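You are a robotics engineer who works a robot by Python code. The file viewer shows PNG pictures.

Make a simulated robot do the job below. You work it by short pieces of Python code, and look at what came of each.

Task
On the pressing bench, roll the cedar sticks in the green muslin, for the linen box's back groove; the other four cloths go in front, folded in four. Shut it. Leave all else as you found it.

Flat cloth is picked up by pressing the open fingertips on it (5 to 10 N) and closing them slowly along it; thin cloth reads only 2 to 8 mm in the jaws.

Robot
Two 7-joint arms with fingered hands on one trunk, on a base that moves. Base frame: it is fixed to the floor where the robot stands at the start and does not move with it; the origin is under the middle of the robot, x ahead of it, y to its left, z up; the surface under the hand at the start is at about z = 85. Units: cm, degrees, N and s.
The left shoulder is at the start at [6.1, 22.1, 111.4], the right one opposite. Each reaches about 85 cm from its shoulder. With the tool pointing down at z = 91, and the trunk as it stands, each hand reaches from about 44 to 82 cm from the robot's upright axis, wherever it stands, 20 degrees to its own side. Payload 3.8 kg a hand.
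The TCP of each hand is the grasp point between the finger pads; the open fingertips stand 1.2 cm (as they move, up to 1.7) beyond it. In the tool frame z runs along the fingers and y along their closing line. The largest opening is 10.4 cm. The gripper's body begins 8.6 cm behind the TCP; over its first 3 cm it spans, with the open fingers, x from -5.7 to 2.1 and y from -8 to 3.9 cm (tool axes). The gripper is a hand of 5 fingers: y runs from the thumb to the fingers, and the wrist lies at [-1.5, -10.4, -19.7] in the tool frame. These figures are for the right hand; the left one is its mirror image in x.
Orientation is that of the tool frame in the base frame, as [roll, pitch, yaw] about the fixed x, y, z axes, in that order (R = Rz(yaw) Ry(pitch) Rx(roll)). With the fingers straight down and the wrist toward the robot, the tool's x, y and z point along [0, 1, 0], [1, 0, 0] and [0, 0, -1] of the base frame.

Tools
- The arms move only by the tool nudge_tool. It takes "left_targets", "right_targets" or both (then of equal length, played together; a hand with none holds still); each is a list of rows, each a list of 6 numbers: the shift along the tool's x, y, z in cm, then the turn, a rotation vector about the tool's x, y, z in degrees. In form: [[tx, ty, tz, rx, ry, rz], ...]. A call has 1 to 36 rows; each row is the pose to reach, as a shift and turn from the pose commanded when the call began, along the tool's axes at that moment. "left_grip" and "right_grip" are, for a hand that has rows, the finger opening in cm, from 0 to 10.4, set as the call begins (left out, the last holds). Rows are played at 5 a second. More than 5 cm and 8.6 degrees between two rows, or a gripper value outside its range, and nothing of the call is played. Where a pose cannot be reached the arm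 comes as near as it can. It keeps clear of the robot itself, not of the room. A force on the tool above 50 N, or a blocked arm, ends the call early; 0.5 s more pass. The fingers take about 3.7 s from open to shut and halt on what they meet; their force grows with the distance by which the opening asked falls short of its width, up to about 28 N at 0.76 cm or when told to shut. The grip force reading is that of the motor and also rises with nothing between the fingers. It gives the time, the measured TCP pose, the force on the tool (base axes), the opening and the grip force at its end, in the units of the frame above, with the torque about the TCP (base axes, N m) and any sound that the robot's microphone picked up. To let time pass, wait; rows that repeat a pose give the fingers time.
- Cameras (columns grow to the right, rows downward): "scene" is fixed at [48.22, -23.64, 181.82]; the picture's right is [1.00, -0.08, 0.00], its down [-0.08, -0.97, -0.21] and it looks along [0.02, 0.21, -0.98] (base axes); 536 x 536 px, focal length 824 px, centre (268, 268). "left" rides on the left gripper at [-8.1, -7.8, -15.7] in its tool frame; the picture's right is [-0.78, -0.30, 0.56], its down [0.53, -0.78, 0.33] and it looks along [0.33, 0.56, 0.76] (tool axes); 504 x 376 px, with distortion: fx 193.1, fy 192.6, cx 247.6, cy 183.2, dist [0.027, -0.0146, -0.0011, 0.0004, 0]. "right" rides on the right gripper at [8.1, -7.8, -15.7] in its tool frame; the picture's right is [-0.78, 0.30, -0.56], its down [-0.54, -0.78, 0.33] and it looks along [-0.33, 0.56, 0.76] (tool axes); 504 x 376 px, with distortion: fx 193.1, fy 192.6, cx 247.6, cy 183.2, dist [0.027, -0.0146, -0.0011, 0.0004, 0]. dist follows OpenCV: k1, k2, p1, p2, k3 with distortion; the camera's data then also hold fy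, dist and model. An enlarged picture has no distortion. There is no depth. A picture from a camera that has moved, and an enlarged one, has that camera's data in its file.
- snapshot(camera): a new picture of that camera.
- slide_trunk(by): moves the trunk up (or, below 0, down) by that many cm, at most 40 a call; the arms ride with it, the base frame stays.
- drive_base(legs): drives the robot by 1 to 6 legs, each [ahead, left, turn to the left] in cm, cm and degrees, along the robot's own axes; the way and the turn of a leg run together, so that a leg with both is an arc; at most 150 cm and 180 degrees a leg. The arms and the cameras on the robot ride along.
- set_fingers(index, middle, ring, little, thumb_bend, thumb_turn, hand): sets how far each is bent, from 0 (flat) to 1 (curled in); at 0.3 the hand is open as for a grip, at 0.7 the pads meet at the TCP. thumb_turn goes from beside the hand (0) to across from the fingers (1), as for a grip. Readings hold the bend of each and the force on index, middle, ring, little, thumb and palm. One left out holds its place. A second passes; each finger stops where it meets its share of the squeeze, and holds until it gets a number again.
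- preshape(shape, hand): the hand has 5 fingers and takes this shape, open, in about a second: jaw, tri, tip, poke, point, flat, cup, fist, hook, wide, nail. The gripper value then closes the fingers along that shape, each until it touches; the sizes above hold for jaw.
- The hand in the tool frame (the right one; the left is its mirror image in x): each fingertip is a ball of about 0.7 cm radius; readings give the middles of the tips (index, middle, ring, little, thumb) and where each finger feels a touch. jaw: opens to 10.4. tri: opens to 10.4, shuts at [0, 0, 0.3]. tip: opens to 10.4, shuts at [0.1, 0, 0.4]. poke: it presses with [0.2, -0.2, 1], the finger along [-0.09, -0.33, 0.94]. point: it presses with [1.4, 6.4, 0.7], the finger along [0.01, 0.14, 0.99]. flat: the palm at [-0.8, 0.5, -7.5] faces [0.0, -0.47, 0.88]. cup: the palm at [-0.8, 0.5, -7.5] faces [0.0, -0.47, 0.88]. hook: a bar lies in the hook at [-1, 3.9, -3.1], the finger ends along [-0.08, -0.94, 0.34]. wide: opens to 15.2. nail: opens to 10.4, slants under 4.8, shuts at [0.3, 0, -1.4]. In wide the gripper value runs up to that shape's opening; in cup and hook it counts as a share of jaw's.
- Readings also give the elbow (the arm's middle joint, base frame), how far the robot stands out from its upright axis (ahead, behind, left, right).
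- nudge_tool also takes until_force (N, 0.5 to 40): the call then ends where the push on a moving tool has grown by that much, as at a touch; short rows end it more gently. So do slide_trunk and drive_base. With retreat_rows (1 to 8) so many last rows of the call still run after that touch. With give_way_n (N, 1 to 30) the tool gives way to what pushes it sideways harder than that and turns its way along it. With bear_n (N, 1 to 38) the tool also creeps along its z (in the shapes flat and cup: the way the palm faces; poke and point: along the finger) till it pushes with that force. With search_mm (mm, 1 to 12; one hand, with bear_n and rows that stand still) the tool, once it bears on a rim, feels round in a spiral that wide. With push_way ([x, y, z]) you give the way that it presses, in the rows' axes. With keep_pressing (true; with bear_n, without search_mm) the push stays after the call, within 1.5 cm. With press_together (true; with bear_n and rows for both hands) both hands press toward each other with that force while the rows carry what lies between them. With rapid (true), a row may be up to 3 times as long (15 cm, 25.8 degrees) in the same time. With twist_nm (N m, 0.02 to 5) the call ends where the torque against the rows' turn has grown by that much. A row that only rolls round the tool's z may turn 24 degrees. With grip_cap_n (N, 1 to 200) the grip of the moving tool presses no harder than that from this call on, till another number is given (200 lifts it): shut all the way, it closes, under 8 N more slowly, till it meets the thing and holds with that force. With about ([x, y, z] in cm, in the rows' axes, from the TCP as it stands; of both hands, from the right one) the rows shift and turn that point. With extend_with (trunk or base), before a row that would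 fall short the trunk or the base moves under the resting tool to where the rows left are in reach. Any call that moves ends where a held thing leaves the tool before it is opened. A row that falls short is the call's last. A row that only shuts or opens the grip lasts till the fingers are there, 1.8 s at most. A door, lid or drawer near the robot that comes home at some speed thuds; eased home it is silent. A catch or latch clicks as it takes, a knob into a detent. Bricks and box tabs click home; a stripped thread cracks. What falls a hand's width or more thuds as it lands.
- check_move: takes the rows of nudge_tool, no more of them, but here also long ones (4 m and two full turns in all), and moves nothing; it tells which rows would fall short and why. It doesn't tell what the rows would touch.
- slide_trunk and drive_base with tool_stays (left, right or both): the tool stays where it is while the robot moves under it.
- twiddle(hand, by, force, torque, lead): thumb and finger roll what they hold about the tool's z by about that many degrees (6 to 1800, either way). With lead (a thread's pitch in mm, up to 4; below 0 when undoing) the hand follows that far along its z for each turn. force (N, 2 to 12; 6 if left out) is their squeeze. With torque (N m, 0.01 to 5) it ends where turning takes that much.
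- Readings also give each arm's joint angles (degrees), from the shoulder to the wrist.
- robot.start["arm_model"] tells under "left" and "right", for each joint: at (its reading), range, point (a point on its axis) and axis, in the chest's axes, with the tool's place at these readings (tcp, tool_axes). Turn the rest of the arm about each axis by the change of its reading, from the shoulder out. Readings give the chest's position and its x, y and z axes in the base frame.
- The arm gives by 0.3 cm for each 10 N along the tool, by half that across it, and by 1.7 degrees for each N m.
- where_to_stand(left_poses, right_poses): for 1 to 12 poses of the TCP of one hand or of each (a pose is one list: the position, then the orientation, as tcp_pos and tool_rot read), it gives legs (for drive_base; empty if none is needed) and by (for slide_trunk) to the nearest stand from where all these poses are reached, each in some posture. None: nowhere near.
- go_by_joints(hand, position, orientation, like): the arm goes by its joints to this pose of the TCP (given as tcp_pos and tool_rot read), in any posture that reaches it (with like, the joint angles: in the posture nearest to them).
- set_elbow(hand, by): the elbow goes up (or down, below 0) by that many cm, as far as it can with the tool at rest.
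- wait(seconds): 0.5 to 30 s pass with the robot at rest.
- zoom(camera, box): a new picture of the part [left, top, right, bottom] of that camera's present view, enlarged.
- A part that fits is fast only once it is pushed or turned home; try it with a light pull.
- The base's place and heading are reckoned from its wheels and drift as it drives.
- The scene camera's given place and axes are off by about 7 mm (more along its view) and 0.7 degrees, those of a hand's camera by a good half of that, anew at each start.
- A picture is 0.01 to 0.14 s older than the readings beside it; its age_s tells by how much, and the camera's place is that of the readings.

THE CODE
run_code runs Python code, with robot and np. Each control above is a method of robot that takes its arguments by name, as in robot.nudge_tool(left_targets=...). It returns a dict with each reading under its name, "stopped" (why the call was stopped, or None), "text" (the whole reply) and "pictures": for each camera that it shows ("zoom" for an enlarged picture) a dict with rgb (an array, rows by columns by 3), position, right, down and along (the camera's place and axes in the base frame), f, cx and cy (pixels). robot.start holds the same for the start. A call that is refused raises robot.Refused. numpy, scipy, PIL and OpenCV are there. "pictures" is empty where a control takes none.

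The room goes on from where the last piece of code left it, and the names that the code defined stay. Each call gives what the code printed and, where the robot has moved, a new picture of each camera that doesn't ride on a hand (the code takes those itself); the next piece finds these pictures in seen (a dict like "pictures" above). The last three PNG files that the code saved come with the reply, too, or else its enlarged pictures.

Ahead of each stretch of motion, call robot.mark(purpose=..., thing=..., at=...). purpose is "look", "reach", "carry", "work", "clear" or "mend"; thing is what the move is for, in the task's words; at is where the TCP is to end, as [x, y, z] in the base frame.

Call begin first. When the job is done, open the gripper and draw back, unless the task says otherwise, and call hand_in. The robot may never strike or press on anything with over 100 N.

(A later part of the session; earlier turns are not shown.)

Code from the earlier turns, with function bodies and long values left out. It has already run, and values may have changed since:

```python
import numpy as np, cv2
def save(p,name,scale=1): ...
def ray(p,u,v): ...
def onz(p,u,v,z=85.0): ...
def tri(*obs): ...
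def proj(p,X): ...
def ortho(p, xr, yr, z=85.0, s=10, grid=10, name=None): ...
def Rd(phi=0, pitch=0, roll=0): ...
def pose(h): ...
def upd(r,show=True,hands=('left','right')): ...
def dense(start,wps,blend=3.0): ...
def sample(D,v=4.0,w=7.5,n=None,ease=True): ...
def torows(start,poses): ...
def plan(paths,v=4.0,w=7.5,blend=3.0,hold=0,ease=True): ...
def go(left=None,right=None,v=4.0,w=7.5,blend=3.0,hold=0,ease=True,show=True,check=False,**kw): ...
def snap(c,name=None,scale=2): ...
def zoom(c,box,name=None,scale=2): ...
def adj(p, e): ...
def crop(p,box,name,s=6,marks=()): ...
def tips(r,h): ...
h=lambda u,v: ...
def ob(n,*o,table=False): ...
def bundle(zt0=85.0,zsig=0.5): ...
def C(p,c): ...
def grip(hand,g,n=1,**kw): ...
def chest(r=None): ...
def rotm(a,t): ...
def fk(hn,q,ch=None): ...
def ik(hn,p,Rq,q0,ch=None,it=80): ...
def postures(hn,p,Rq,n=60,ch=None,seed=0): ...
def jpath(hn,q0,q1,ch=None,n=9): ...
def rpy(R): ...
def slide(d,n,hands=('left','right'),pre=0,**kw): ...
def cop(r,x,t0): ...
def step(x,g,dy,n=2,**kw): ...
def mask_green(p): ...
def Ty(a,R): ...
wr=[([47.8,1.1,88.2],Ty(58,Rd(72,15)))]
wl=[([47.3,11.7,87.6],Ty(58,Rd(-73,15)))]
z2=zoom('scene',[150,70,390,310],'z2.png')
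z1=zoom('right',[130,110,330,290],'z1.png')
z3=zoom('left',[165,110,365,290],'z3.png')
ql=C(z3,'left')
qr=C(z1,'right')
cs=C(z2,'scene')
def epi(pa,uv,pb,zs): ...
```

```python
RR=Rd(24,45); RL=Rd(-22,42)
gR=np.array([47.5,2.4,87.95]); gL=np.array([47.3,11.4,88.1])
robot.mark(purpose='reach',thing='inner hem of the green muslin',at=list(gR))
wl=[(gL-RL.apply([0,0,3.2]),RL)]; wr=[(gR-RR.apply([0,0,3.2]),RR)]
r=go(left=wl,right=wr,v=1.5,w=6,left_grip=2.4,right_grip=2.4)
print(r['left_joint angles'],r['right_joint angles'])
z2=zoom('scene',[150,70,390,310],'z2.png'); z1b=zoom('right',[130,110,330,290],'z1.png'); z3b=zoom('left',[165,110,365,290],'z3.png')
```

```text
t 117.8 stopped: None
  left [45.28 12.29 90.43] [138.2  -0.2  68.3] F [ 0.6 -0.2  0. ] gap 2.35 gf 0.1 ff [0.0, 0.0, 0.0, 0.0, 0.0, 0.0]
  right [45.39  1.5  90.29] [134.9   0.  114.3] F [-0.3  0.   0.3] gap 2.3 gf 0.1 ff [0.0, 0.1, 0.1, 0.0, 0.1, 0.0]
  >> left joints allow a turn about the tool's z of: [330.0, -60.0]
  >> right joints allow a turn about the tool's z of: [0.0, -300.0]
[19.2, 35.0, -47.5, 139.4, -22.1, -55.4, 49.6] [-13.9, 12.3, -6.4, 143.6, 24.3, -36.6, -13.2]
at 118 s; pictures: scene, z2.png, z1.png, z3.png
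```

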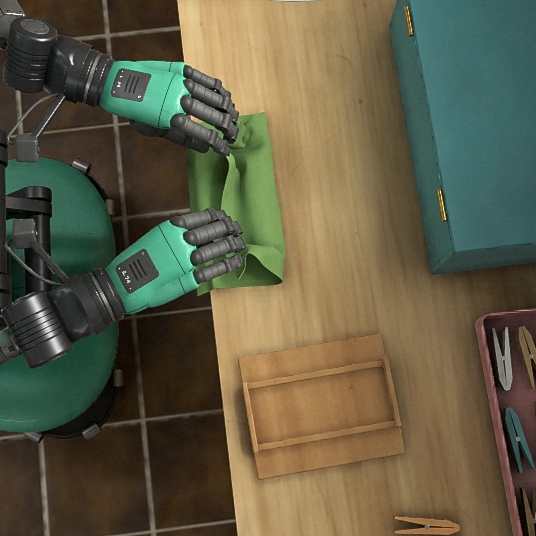

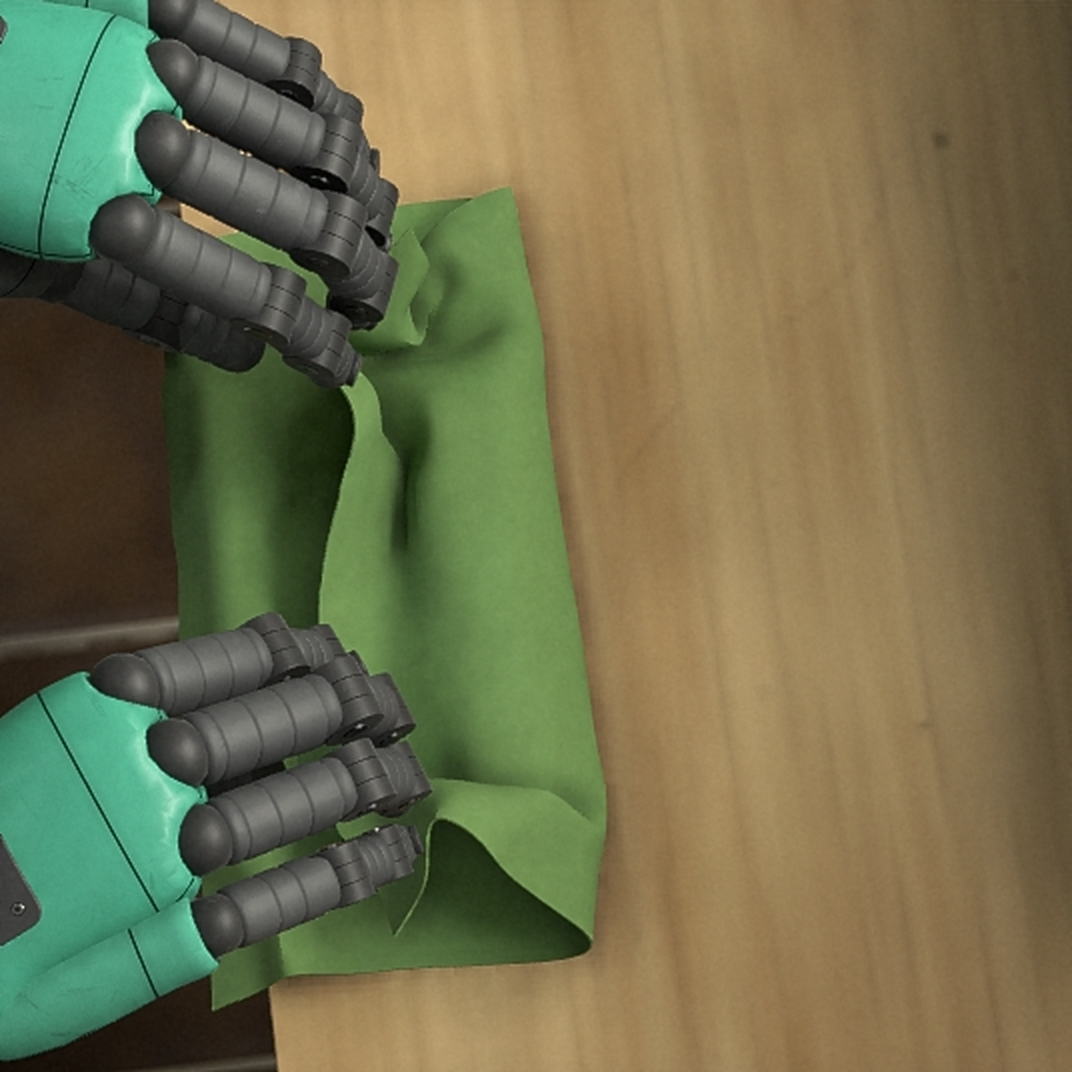

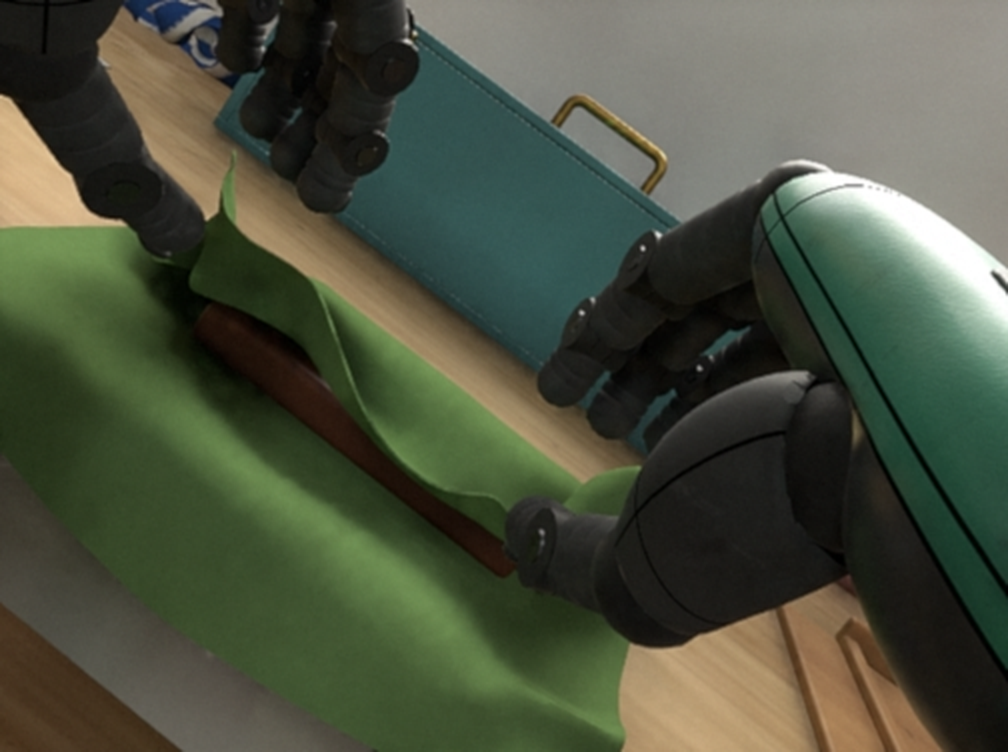

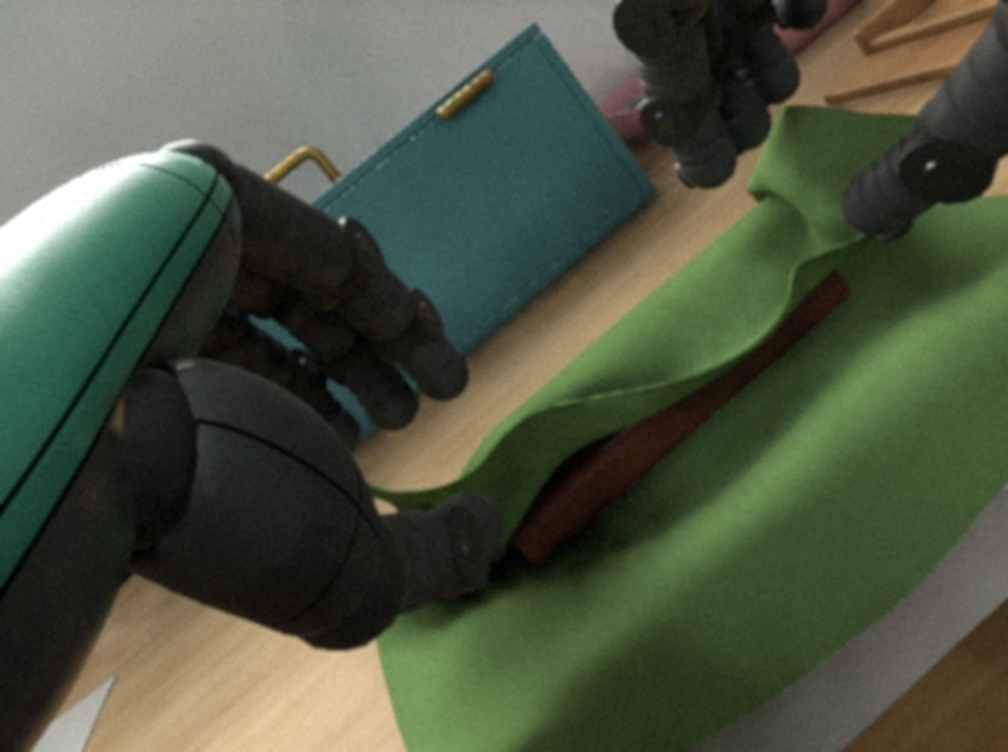

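```python
def curve3d(pa,uvs,pb,poly,zs=np.arange(84,93,0.05)):
    poly=np.array(poly,float); D=np.vstack([np.linspace(poly[i],poly[i+1],40) for i in range(len(poly)-1)])
    for uv in uvs:
        X=np.array([onz(pa,*h(*uv),z) for z in zs]); U=np.array(proj(pb,X)).T*2
        d=np.linalg.norm(U[:,None]-D[None],axis=2).min(1); i=d.argmin(); print(uv,X[i],round(d[i],1))
cs=C(z2,'scene'); uvs=[(320,340),(335,380),(353,420),(345,480),(319,620),(330,690),(352,735),(335,815)]
curve3d(cs,uvs,C(z1b,'right'),[(232,152),(236,220),(270,255),(322,288),(340,350),(362,418),(420,478),(455,492),(498,498),(510,512)])
print()
curve3d(cs,uvs,C(z3b,'left'),[(375,488),(420,492),(462,478),(490,435),(545,406),(650,387),(735,358),(780,320),(796,267),(862,238)])
for x,g,R_ in (('left',gL,RL),('right',gR,RR)): print(g+R_.apply(np.array(r[x+'_fingertips'])))
```

```text
(320, 340) [46.83 12.39 89.45] 0.4
(335, 380) [47.14 11.42 89.  ] 0.6
(353, 420) [47.54 10.28 88.95] 0.5
(345, 480) [47.21  8.72 88.7 ] 0.8
(319, 620) [46.24  5.34 87.35] 0.5
(330, 690) [46.4  3.4 87.3] 0.8
(352, 735) [46.9   1.99 87.8 ] 0.2
(335, 815) [46.3  -0.06 87.5 ] 71.4

(320, 340) [46.82 12.57 89.  ] 0.6
(335, 380) [47.14 11.34 89.2 ] 0.5
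(353, 420) [47.54 10.28 88.95] 0.9
(345, 480) [47.21  8.81 88.45] 0.9
(319, 620) [46.24  5.38 87.2 ] 0.7
(330, 690) [46.39  3.49 87.  ] 0.7
(352, 735) [46.9   2.03 87.65] 0.3
(335, 815) [46.3   0.   87.25] 16.6
[[48.59 10.23 89.05]
 [49.35 11.8  89.14]
 [49.68 13.49 89.38]
 [49.62 15.12 90.35]
 [46.13 11.95 86.52]]
[[48.7   3.56 89.05]
 [49.49  2.03 89.02]
 [49.84  0.47 89.31]
 [49.82 -1.25 90.36]
 [46.38  1.81 86.34]]
at 118 s; pictures: none, as the robot has not moved
```

```python
gR=np.array([47.5,2.7,87.85]); gL=np.array([47.1,11.2,88.0])
r=go(left=[(gL,RL)],right=[(gR,RR)],v=1.0)
r=grip('both',0,n=5,grip_cap_n=7)
z1=zoom('right',[130,110,330,290],'z1.png'); z3=zoom('left',[165,110,365,290],'z3.png')
```

```text
t 119.3 stopped: None
  left [47.11 11.14 88.07] [138.    0.1  67.8] F [0.5 0.1 0. ] gap 2.35 gf 0.1 ff [0.0, 0.0, 0.0, 0.0, 0.0, 0.0]
  right [47.56  2.66 87.89] [134.9   0.1 113.7] F [-0.4  0.2  0.1] gap 2.3 gf 0.1 ff [0.0, 0.0, 0.1, 0.1, 0.0, 0.0]
  >> left joints allow a turn about the tool's z of: [320.0, -60.0]
  >> right joints allow a turn about the tool's z of: [10.0, -300.0]
t 121.8 stopped: None
  left [47.13 11.15 88.04] [138.    0.1  67.8] F [ 0.7 -0.3 -0.1] gap 0.0 gf 6.8 ff [0.1, 0.0, 0.1, 0.1, 0.0, 0.0]
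  right [47.56  2.66 87.87] [134.9   0.1 113.8] F [-0.4  0.7  0.1] gap 0.0 gf 7.2 ff [0.0, 0.0, 0.0, 0.1, 0.0, 0.0]
  >> left joints allow a turn about the tool's z of: [320.0, -60.0]
  >> right joints allow a turn about the tool's z of: [10.0, -300.0]
at 122 s; pictures: scene, z1.png, z3.png
```

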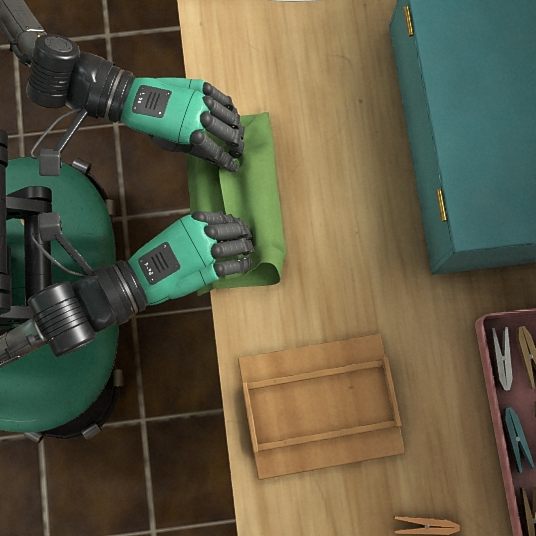

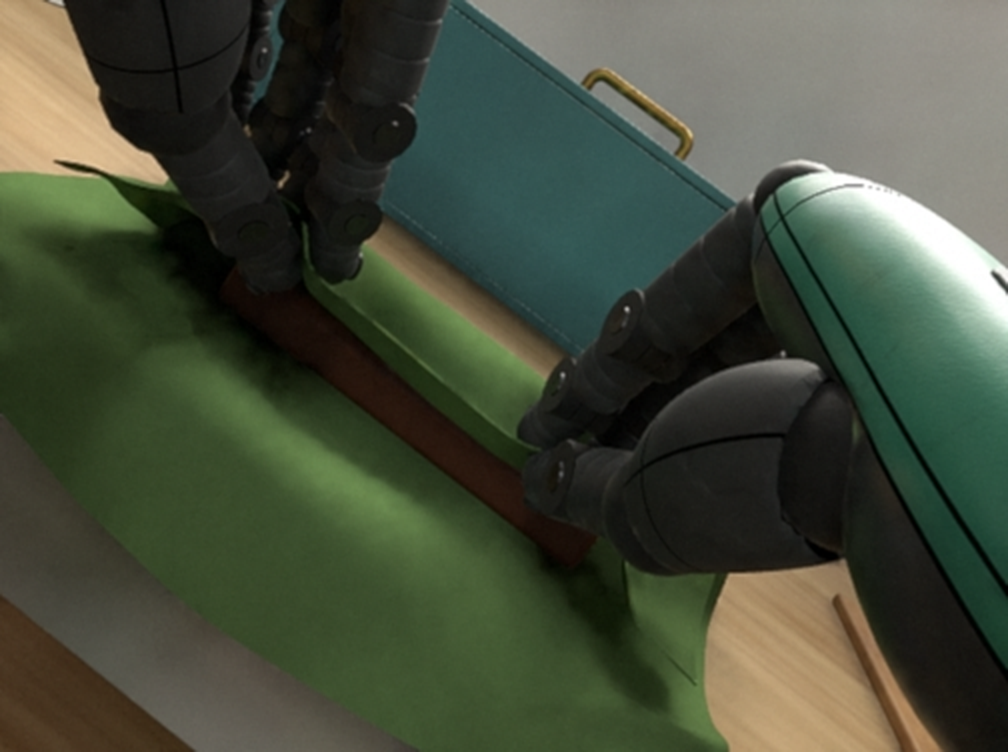

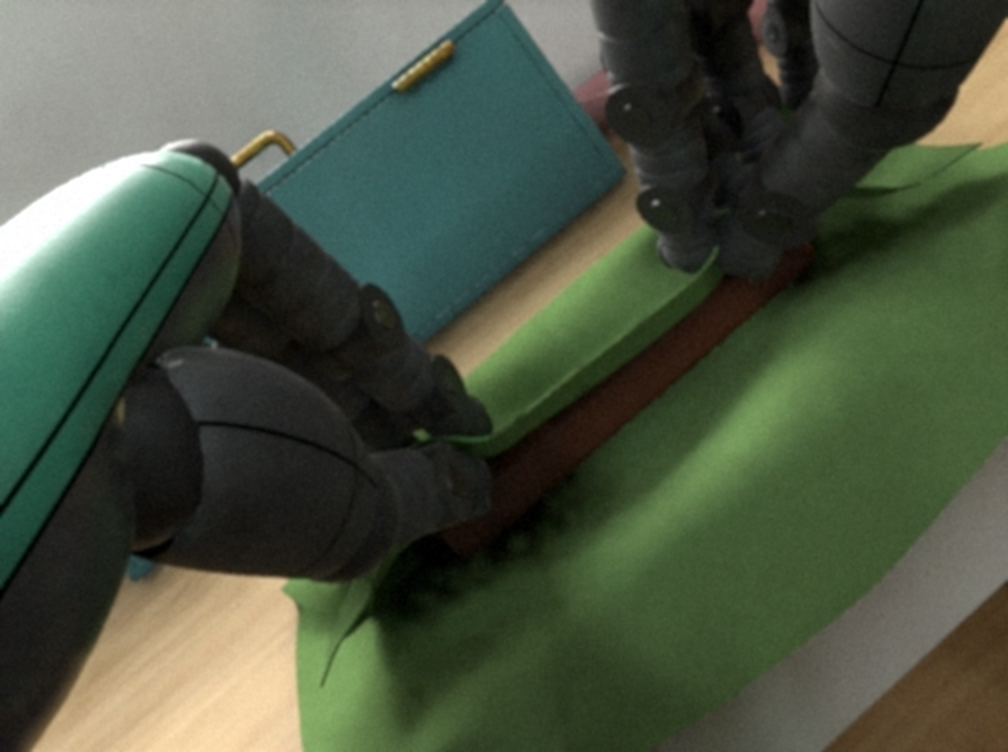

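```python
robot.mark(purpose='work',thing='inner hem of the green muslin',at=[50.6,2.6,89.3])
r=go(left=[([48.0,11.25,88.9],RL),([50.0,11.3,89.0],RL)],right=[([48.5,2.65,89.1],RR),([50.6,2.6,89.4],RR)],v=0.7,blend=1)
robot.mark(purpose='clear',thing='inner hem of the green muslin',at=[46,1,92])
r=grip('both',2.4)
r=go(left=[([45.5,13.0,91.6],RL)],right=[([46.0,1.0,92.0],RR)],v=1.5)
z2=zoom('scene',[150,70,390,310],'z2.png'); z1=zoom('right',[130,110,330,290],'z1.png'); z3=zoom('left',[165,110,365,290],'z3.png')
```

```text
t 123.5 stopped: None
  left [50.04 11.27 88.98] [137.9   0.1  68. ] F [ 0.2 -1.2  0.7] gap 0.0 gf 6.8 ff [0.0, 0.1, 0.0, 0.0, 0.1, 0.0]
  right [50.58  2.64 89.42] [134.9   0.  113.8] F [-0.5  1.3  0.2] gap 0.0 gf 7.2 ff [0.0, 0.1, 0.0, 0.0, 0.0, 0.0]
  >> left joints allow a turn about the tool's z of: [320.0, -70.0]
  >> right joints allow a turn about the tool's z of: [10.0, -300.0]
t 124.9 stopped: None
  left [50.02 11.3  88.97] [137.8   0.   68.1] F [ 0.3 -0.3  0.3] gap 2.44 gf 0.1 ff [0.1, 0.0, 0.0, 0.0, 0.0, 0.0]
  right [50.56  2.62 89.42] [134.9   0.1 113.7] F [-0.3  0.3  0. ] gap 2.49 gf 0.0 ff [0.0, 0.0, 0.0, 0.0, 0.1, 0.0]
  >> left joints allow a turn about the tool's z of: [320.0, -70.0]
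  >> right joints allow a turn about the tool's z of: [10.0, -300.0]
t 126.3 stopped: None
  left [45.51 13.   91.58] [137.9   0.1  68.1] F [ 0.1 -0.1  0.6] gap 2.44 gf 0.0 ff [0.1, 0.0, 0.1, 0.1, 0.1, 0.0]
  right [46.31  1.06 91.74] [135.3  -0.1 114.3] F [0.  0.  0.1] gap 2.44 gf 0.1 ff [0.1, 0.0, 0.0, 0.1, 0.0, 0.1]
  >> right hand out of reach, approached as far as the arm can: row 5 (row 5: joint 4 at its end (1 is at the shoulder); short by 0.4 cm and 0.0 degrees)
  >> left joints allow a turn about the tool's z of: [330.0, -70.0]
  >> right joints allow a turn about the tool's z of: [0.0, -300.0]
at 126 s; pictures: scene, z2.png, z1.png, z3.png
```

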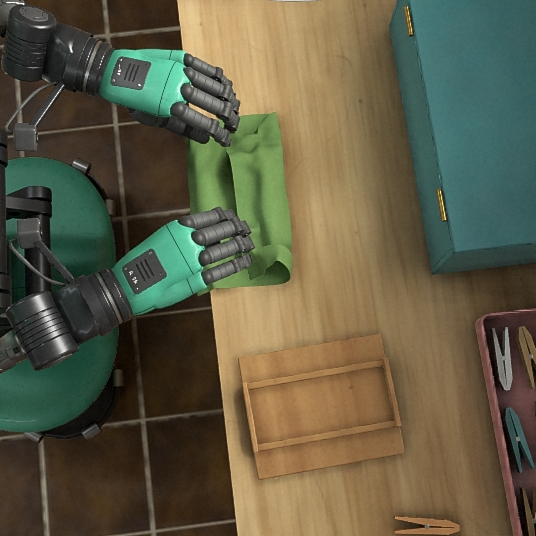

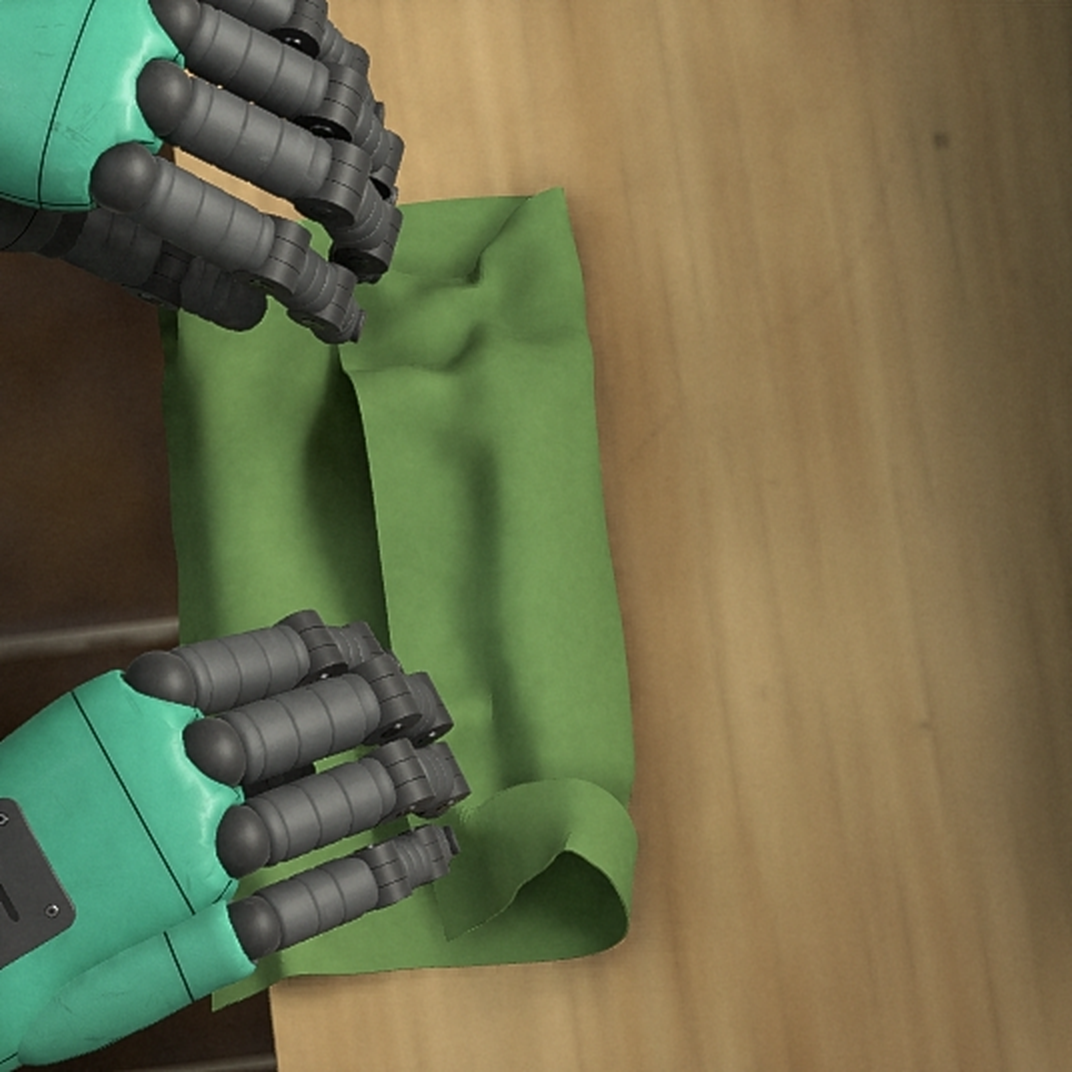

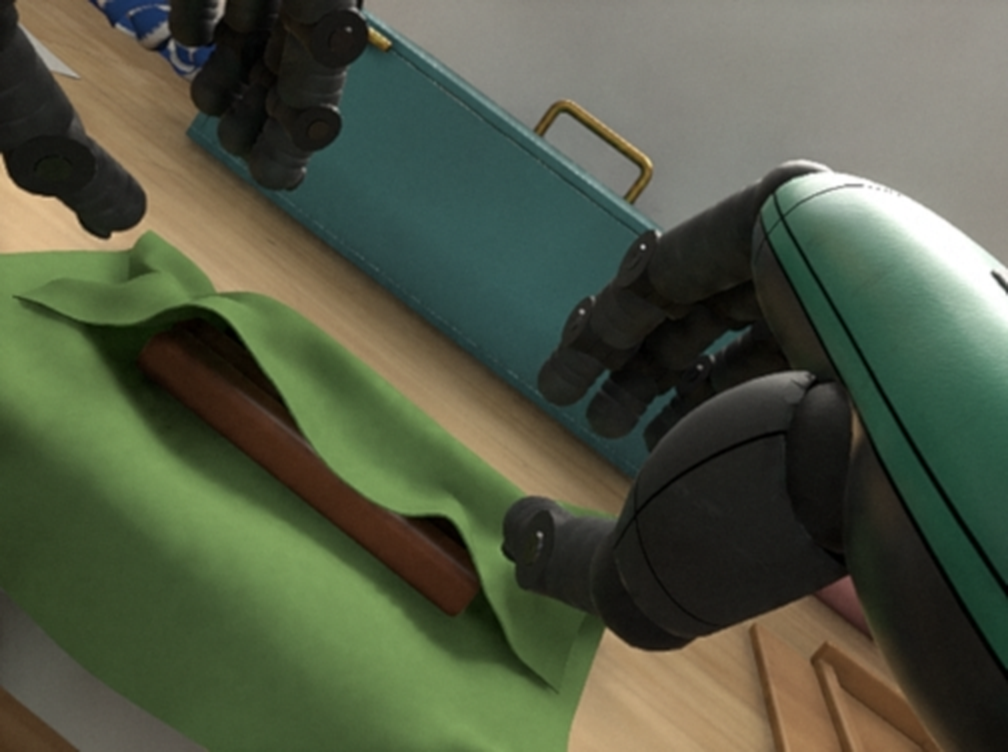

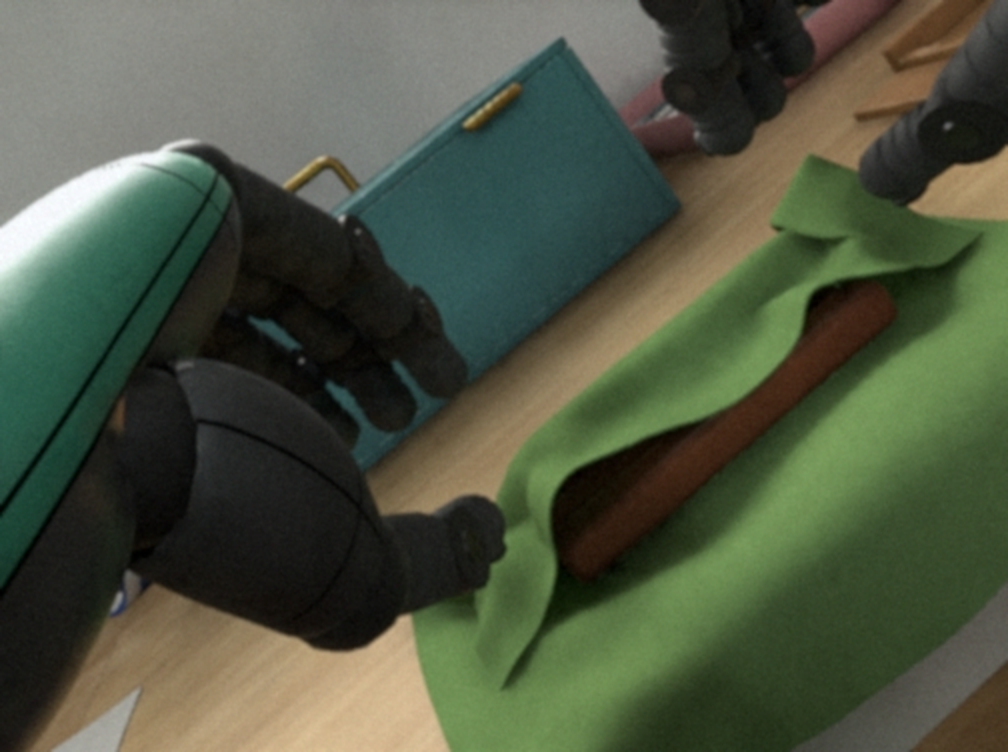

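```python
RR=Rd(22,50); RL=Rd(-19,50)
def at_thumb(T,R_,g): return np.array(T,float)-R_.apply([0,-(g/2+0.78),0.3])
TR0=[42.0,0.6,82.2]; TL0=[40.5,13.0,81.2]
wr=[([44.2,1.4,88.6],RR),(at_thumb(TR0,RR,4.8),RR)]; wl=[([42.8,12.5,88.0],RL),(at_thumb(TL0,RL,4.8),RL)]
print(wr[-1][0],wl[-1][0])
c=go(left=wl,right=wr,v=1.2,check=True)
```

```text
[43.68  1.28 84.83] [42.22 12.41 83.83]
9 rows: every row is in reach
left fingertips at the last pose, as now bent (base frame): [[43.5, 11.4, 85.1], [44.0, 13.0, 85.1], [44.4, 14.6, 85.4], [44.1, 16.3, 86.4], [41.2, 12.8, 82.2]]
right fingertips at the last pose, as now bent (base frame): [[44.9, 2.4, 86.1], [45.6, 0.9, 86.1], [46.0, -0.8, 86.4], [45.7, -2.4, 87.3], [42.8, 0.9, 83.1]]
at 126 s; pictures: scene
```

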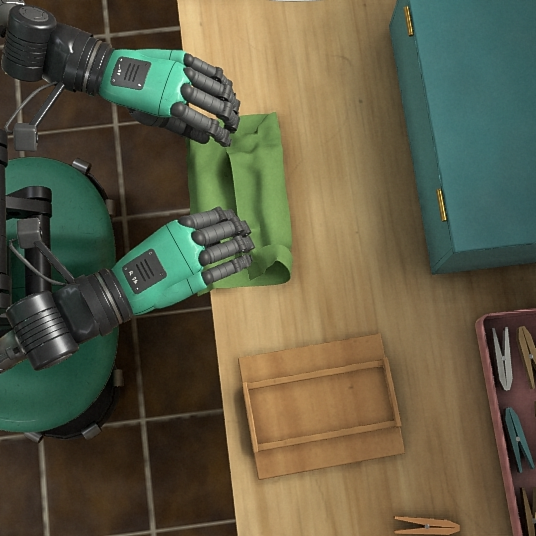

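```python
robot.mark(purpose='reach',thing='near edge of the green muslin',at=[43.3,1.2,85.6])
TR0=[41.6,0.6,82.3]; TL0=[40.3,13.0,81.2]
wr=[([43.5,1.3,88.4],RR),(at_thumb(TR0,RR,4.8),RR)]; wl=[([42.2,12.5,87.8],RL),(at_thumb(TL0,RL,4.8),RL)]
r=go(left=wl,right=wr,v=1.2,left_grip=4.8,right_grip=4.8)
print(tips(r,'left'),tips(r,'right'),r['left_joint angles'],r['right_joint angles'])
z2=zoom('scene',[150,70,390,310],'z2.png'); z1=zoom('right',[130,130,330,310],'z1.png'); z3=zoom('left',[165,130,365,310],'z3.png')
```

```text
t 128.4 stopped: None
  left [42.   12.43 83.84] [129.9  -0.2  70.7] F [0.  0.1 0.3] gap 4.7 gf 0.1 ff [0.1, 0.1, 0.1, 0.0, 0.0, 0.0]
  right [43.31  1.29 84.98] [129.6  -0.1 112. ] F [-0.3  0.2  0.2] gap 4.68 gf 0.0 ff [0.0, 0.0, 0.1, 0.0, 0.0, 0.0]
  >> left joints allow a turn about the tool's z of: [320.0, -60.0]
  >> right joints allow a turn about the tool's z of: [20.0, -50.0]
[[43.97 11.14 85.94]
 [44.57 12.68 85.96]
 [44.88 14.39 86.12]
 [44.52 16.06 87.2 ]
 [40.2  13.02 81.26]] [[45.18  2.72 87.08]
 [45.84  1.09 87.12]
 [46.26 -0.54 87.4 ]
 [45.94 -2.13 88.27]
 [41.63  0.59 82.28]] [0.9, 34.4, -48.6, 132.4, -60.0, -40.6, 72.0] [-24.7, 17.5, -9.2, 137.8, 21.0, -12.8, -12.0]
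at 129 s; pictures: scene, z2.png, z1.png, z3.png
```

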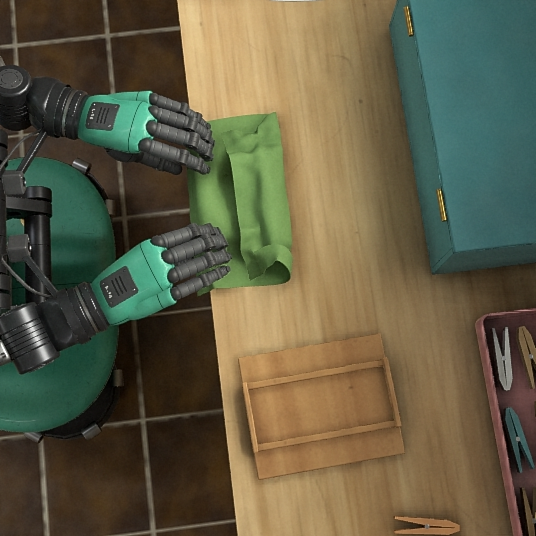

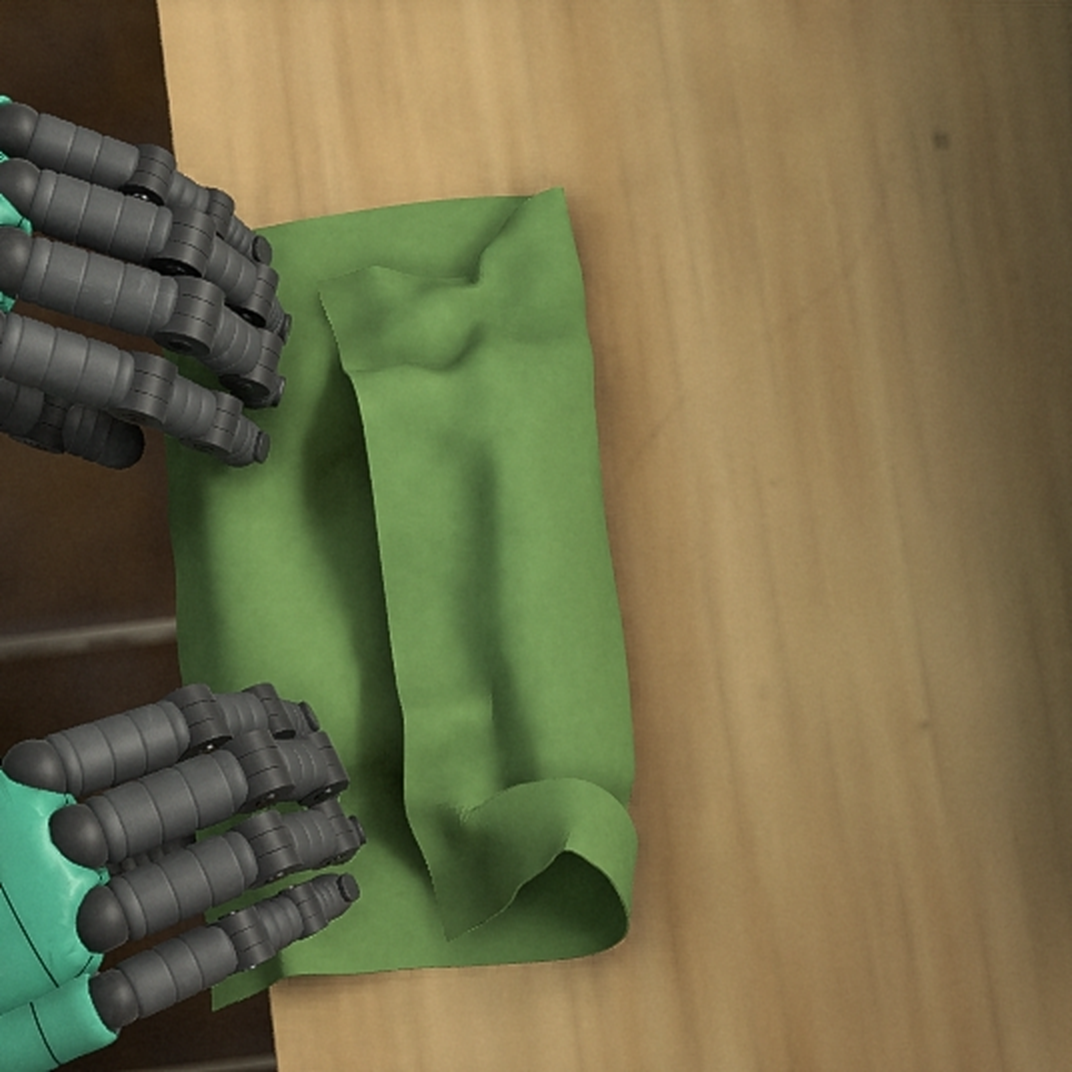

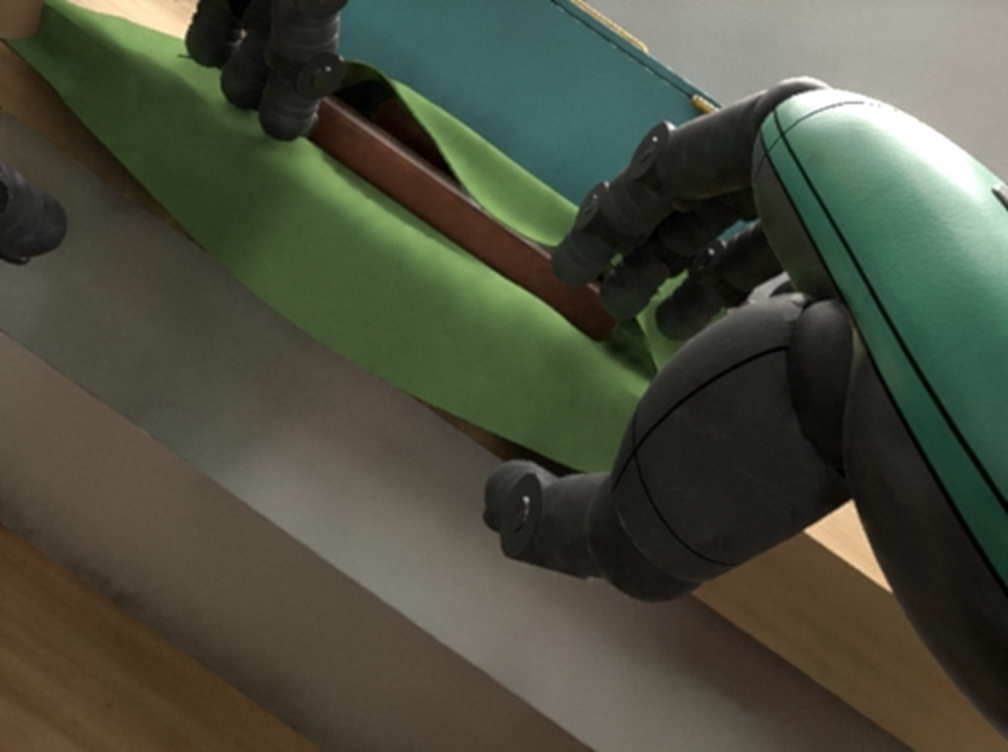

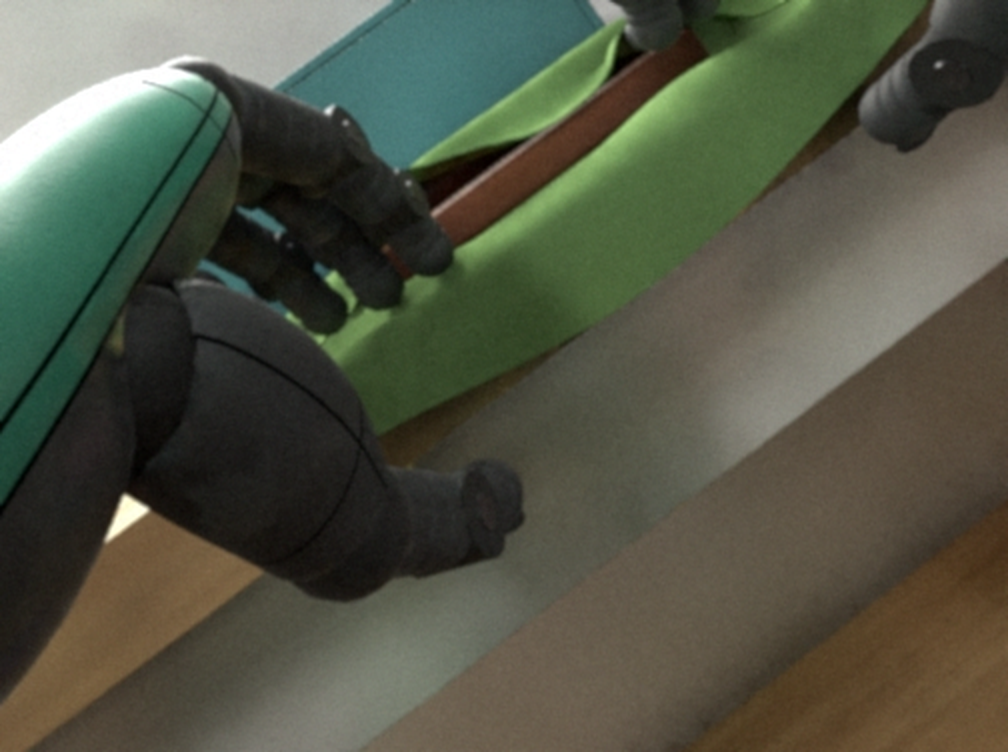

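```python
cs=C(z2,'scene'); ql=C(z3,'left'); qr=C(z1,'right')
print('L thumb in scene',onz(cs,*h(119,443),81.85))
curve3d(cs,[(165,400),(168,450),(178,580),(186,690)],ql,[(376,434),(480,385),(580,332),(720,228),(830,120),(915,20)],np.arange(81,86,0.05))
curve3d(cs,[(165,400),(168,450),(178,580),(186,690),(197,830)],qr,[(8,42),(100,135),(215,258),(330,347),(440,408),(580,470)],np.arange(81,86,0.05))
print('bench top edge, right cam',onz(qr,*h(806,533),85.15),onz(qr,*h(895,597),85.15),' left cam',onz(ql,*h(106,542),84.55),onz(ql,*h(148,513),84.55))
print('bench edge scene',onz(cs,*h(172,150),85.15),onz(cs,*h(272,1000),85.15))
```

```text
L thumb in scene [40.82 12.68 81.85]
(165, 400) [42.28 13.37 83.2 ] 1.7
(168, 450) [42.26 11.97 82.95] 1.5
(178, 580) [42.29  8.27 82.55] 1.8
(186, 690) [42.33  5.03 82.65] 1.9
(165, 400) [42.28 13.33 83.3 ] 0.3
(168, 450) [42.27 11.94 83.05] 0.9
(178, 580) [42.29  8.27 82.55] 1.6
(186, 690) [42.33  5.03 82.65] 0.8
(197, 830) [42.44  0.83 83.4 ] 0.9
bench top edge, right cam [44.17 -5.78 85.15] [44.27 -8.44 85.15]  left cam [45.52 23.27 84.55] [45.4  21.78 84.55]
bench edge scene [43.02 20.01 85.15] [44.25 -4.4  85.15]
at 129 s; pictures: none, as the robot has not moved
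```

```python
wr=[(at_thumb([43.1,0.7,82.2],RR,4.7),RR),(at_thumb([43.1,0.7,83.6],RR,4.7),RR),(at_thumb([42.7,0.7,85.0],RR,4.7),RR)]
wl=[(at_thumb([41.85,13.0,81.3],RL,4.7),RL),(at_thumb([41.85,13.0,82.8],RL,4.7),RL),(at_thumb([41.3,13.0,84.4],RL,4.7),RL)]
r=go(left=wl,right=wr,v=0.6,blend=0.4)
z1=zoom('right',[130,130,330,310],'z1.png'); z3=zoom('left',[165,130,365,310],'z3.png')
```

```text
t 130.7 stopped: None
  left [43.   12.49 87.04] [130.4  -0.1  71.3] F [ 0.2 -0.3  0. ] gap 4.7 gf 0.1 ff [0.0, 0.0, 0.0, 0.1, 0.1, 0.0]
  right [44.36  1.41 87.53] [130.1  -0.3 112. ] F [ 0.2  0.1 -0.1] gap 4.68 gf 0.0 ff [0.0, 0.0, 0.0, 0.0, 0.1, 0.1]
  >> left joints allow a turn about the tool's z of: [330.0, -50.0]
  >> right joints allow a turn about the tool's z of: [10.0, -50.0]
at 131 s; pictures: scene, z1.png, z3.png
```

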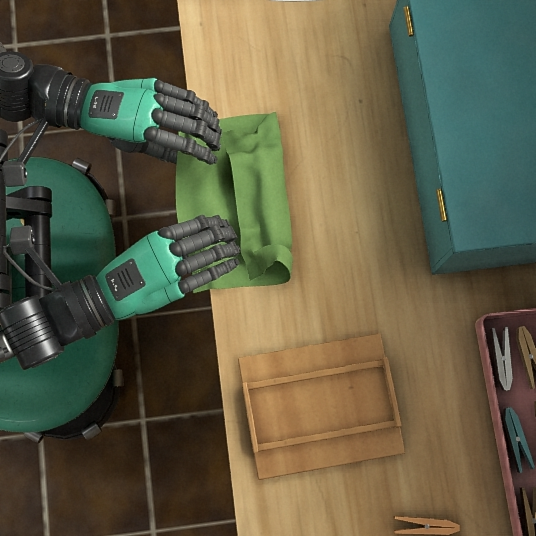

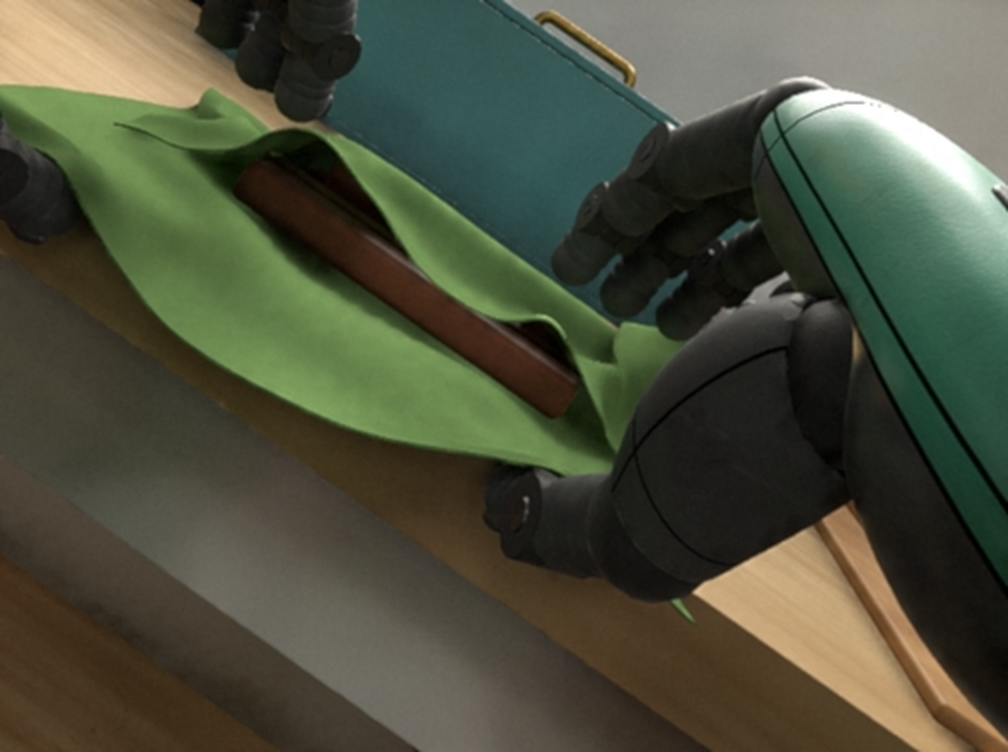

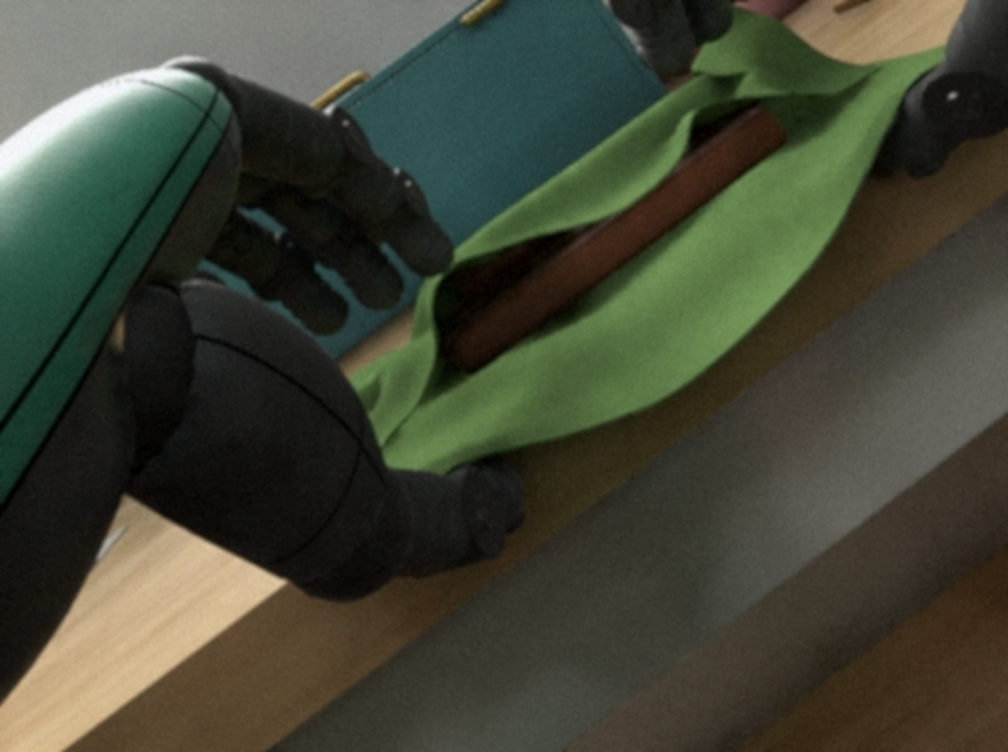

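```python
rows=[[0,-2.0*(i+1)/10,0,0,0,0] for i in range(10)]+[[0,-2.0,0,0,0,0]]*2
r=upd(robot.nudge_tool(left_targets=rows,right_targets=rows,left_grip=0,right_grip=0,grip_cap_n=7))
print(tips(r,'left'),tips(r,'right'))
z2=zoom('scene',[150,70,390,310],'z2.png'); z1=zoom('right',[130,130,330,310],'z1.png'); z3=zoom('left',[165,130,365,310],'z3.png')
```

```text
t 133.4 stopped: None
  left [41.8  12.83 85.75] [130.1  -0.2  71.4] F [ 0.8 -1.   5.2] gap 0.0 gf 7.5 ff [0.0, 0.3, 0.0, 0.1, 0.1, 0.0]
  right [43.21  0.89 86.02] [130.1  -0.3 112. ] F [-0.2  0.2  0.5] gap 0.0 gf 6.8 ff [0.0, 0.0, 0.0, 0.0, 0.1, 0.1]
  >> left joints allow a turn about the tool's z of: [320.0, -60.0]
  >> right joints allow a turn about the tool's z of: [20.0, -50.0]
[[42.23 11.94 85.73]
 [42.81 13.61 85.73]
 [42.67 15.38 85.79]
 [42.36 17.11 86.71]
 [41.71 12.84 85.15]] [[43.53  1.69 86.05]
 [43.95 -0.02 85.83]
 [44.28 -1.69 86.05]
 [44.14 -3.42 86.96]
 [42.98  0.89 85.27]]
at 133 s; pictures: scene, z2.png, z1.png, z3.png
```

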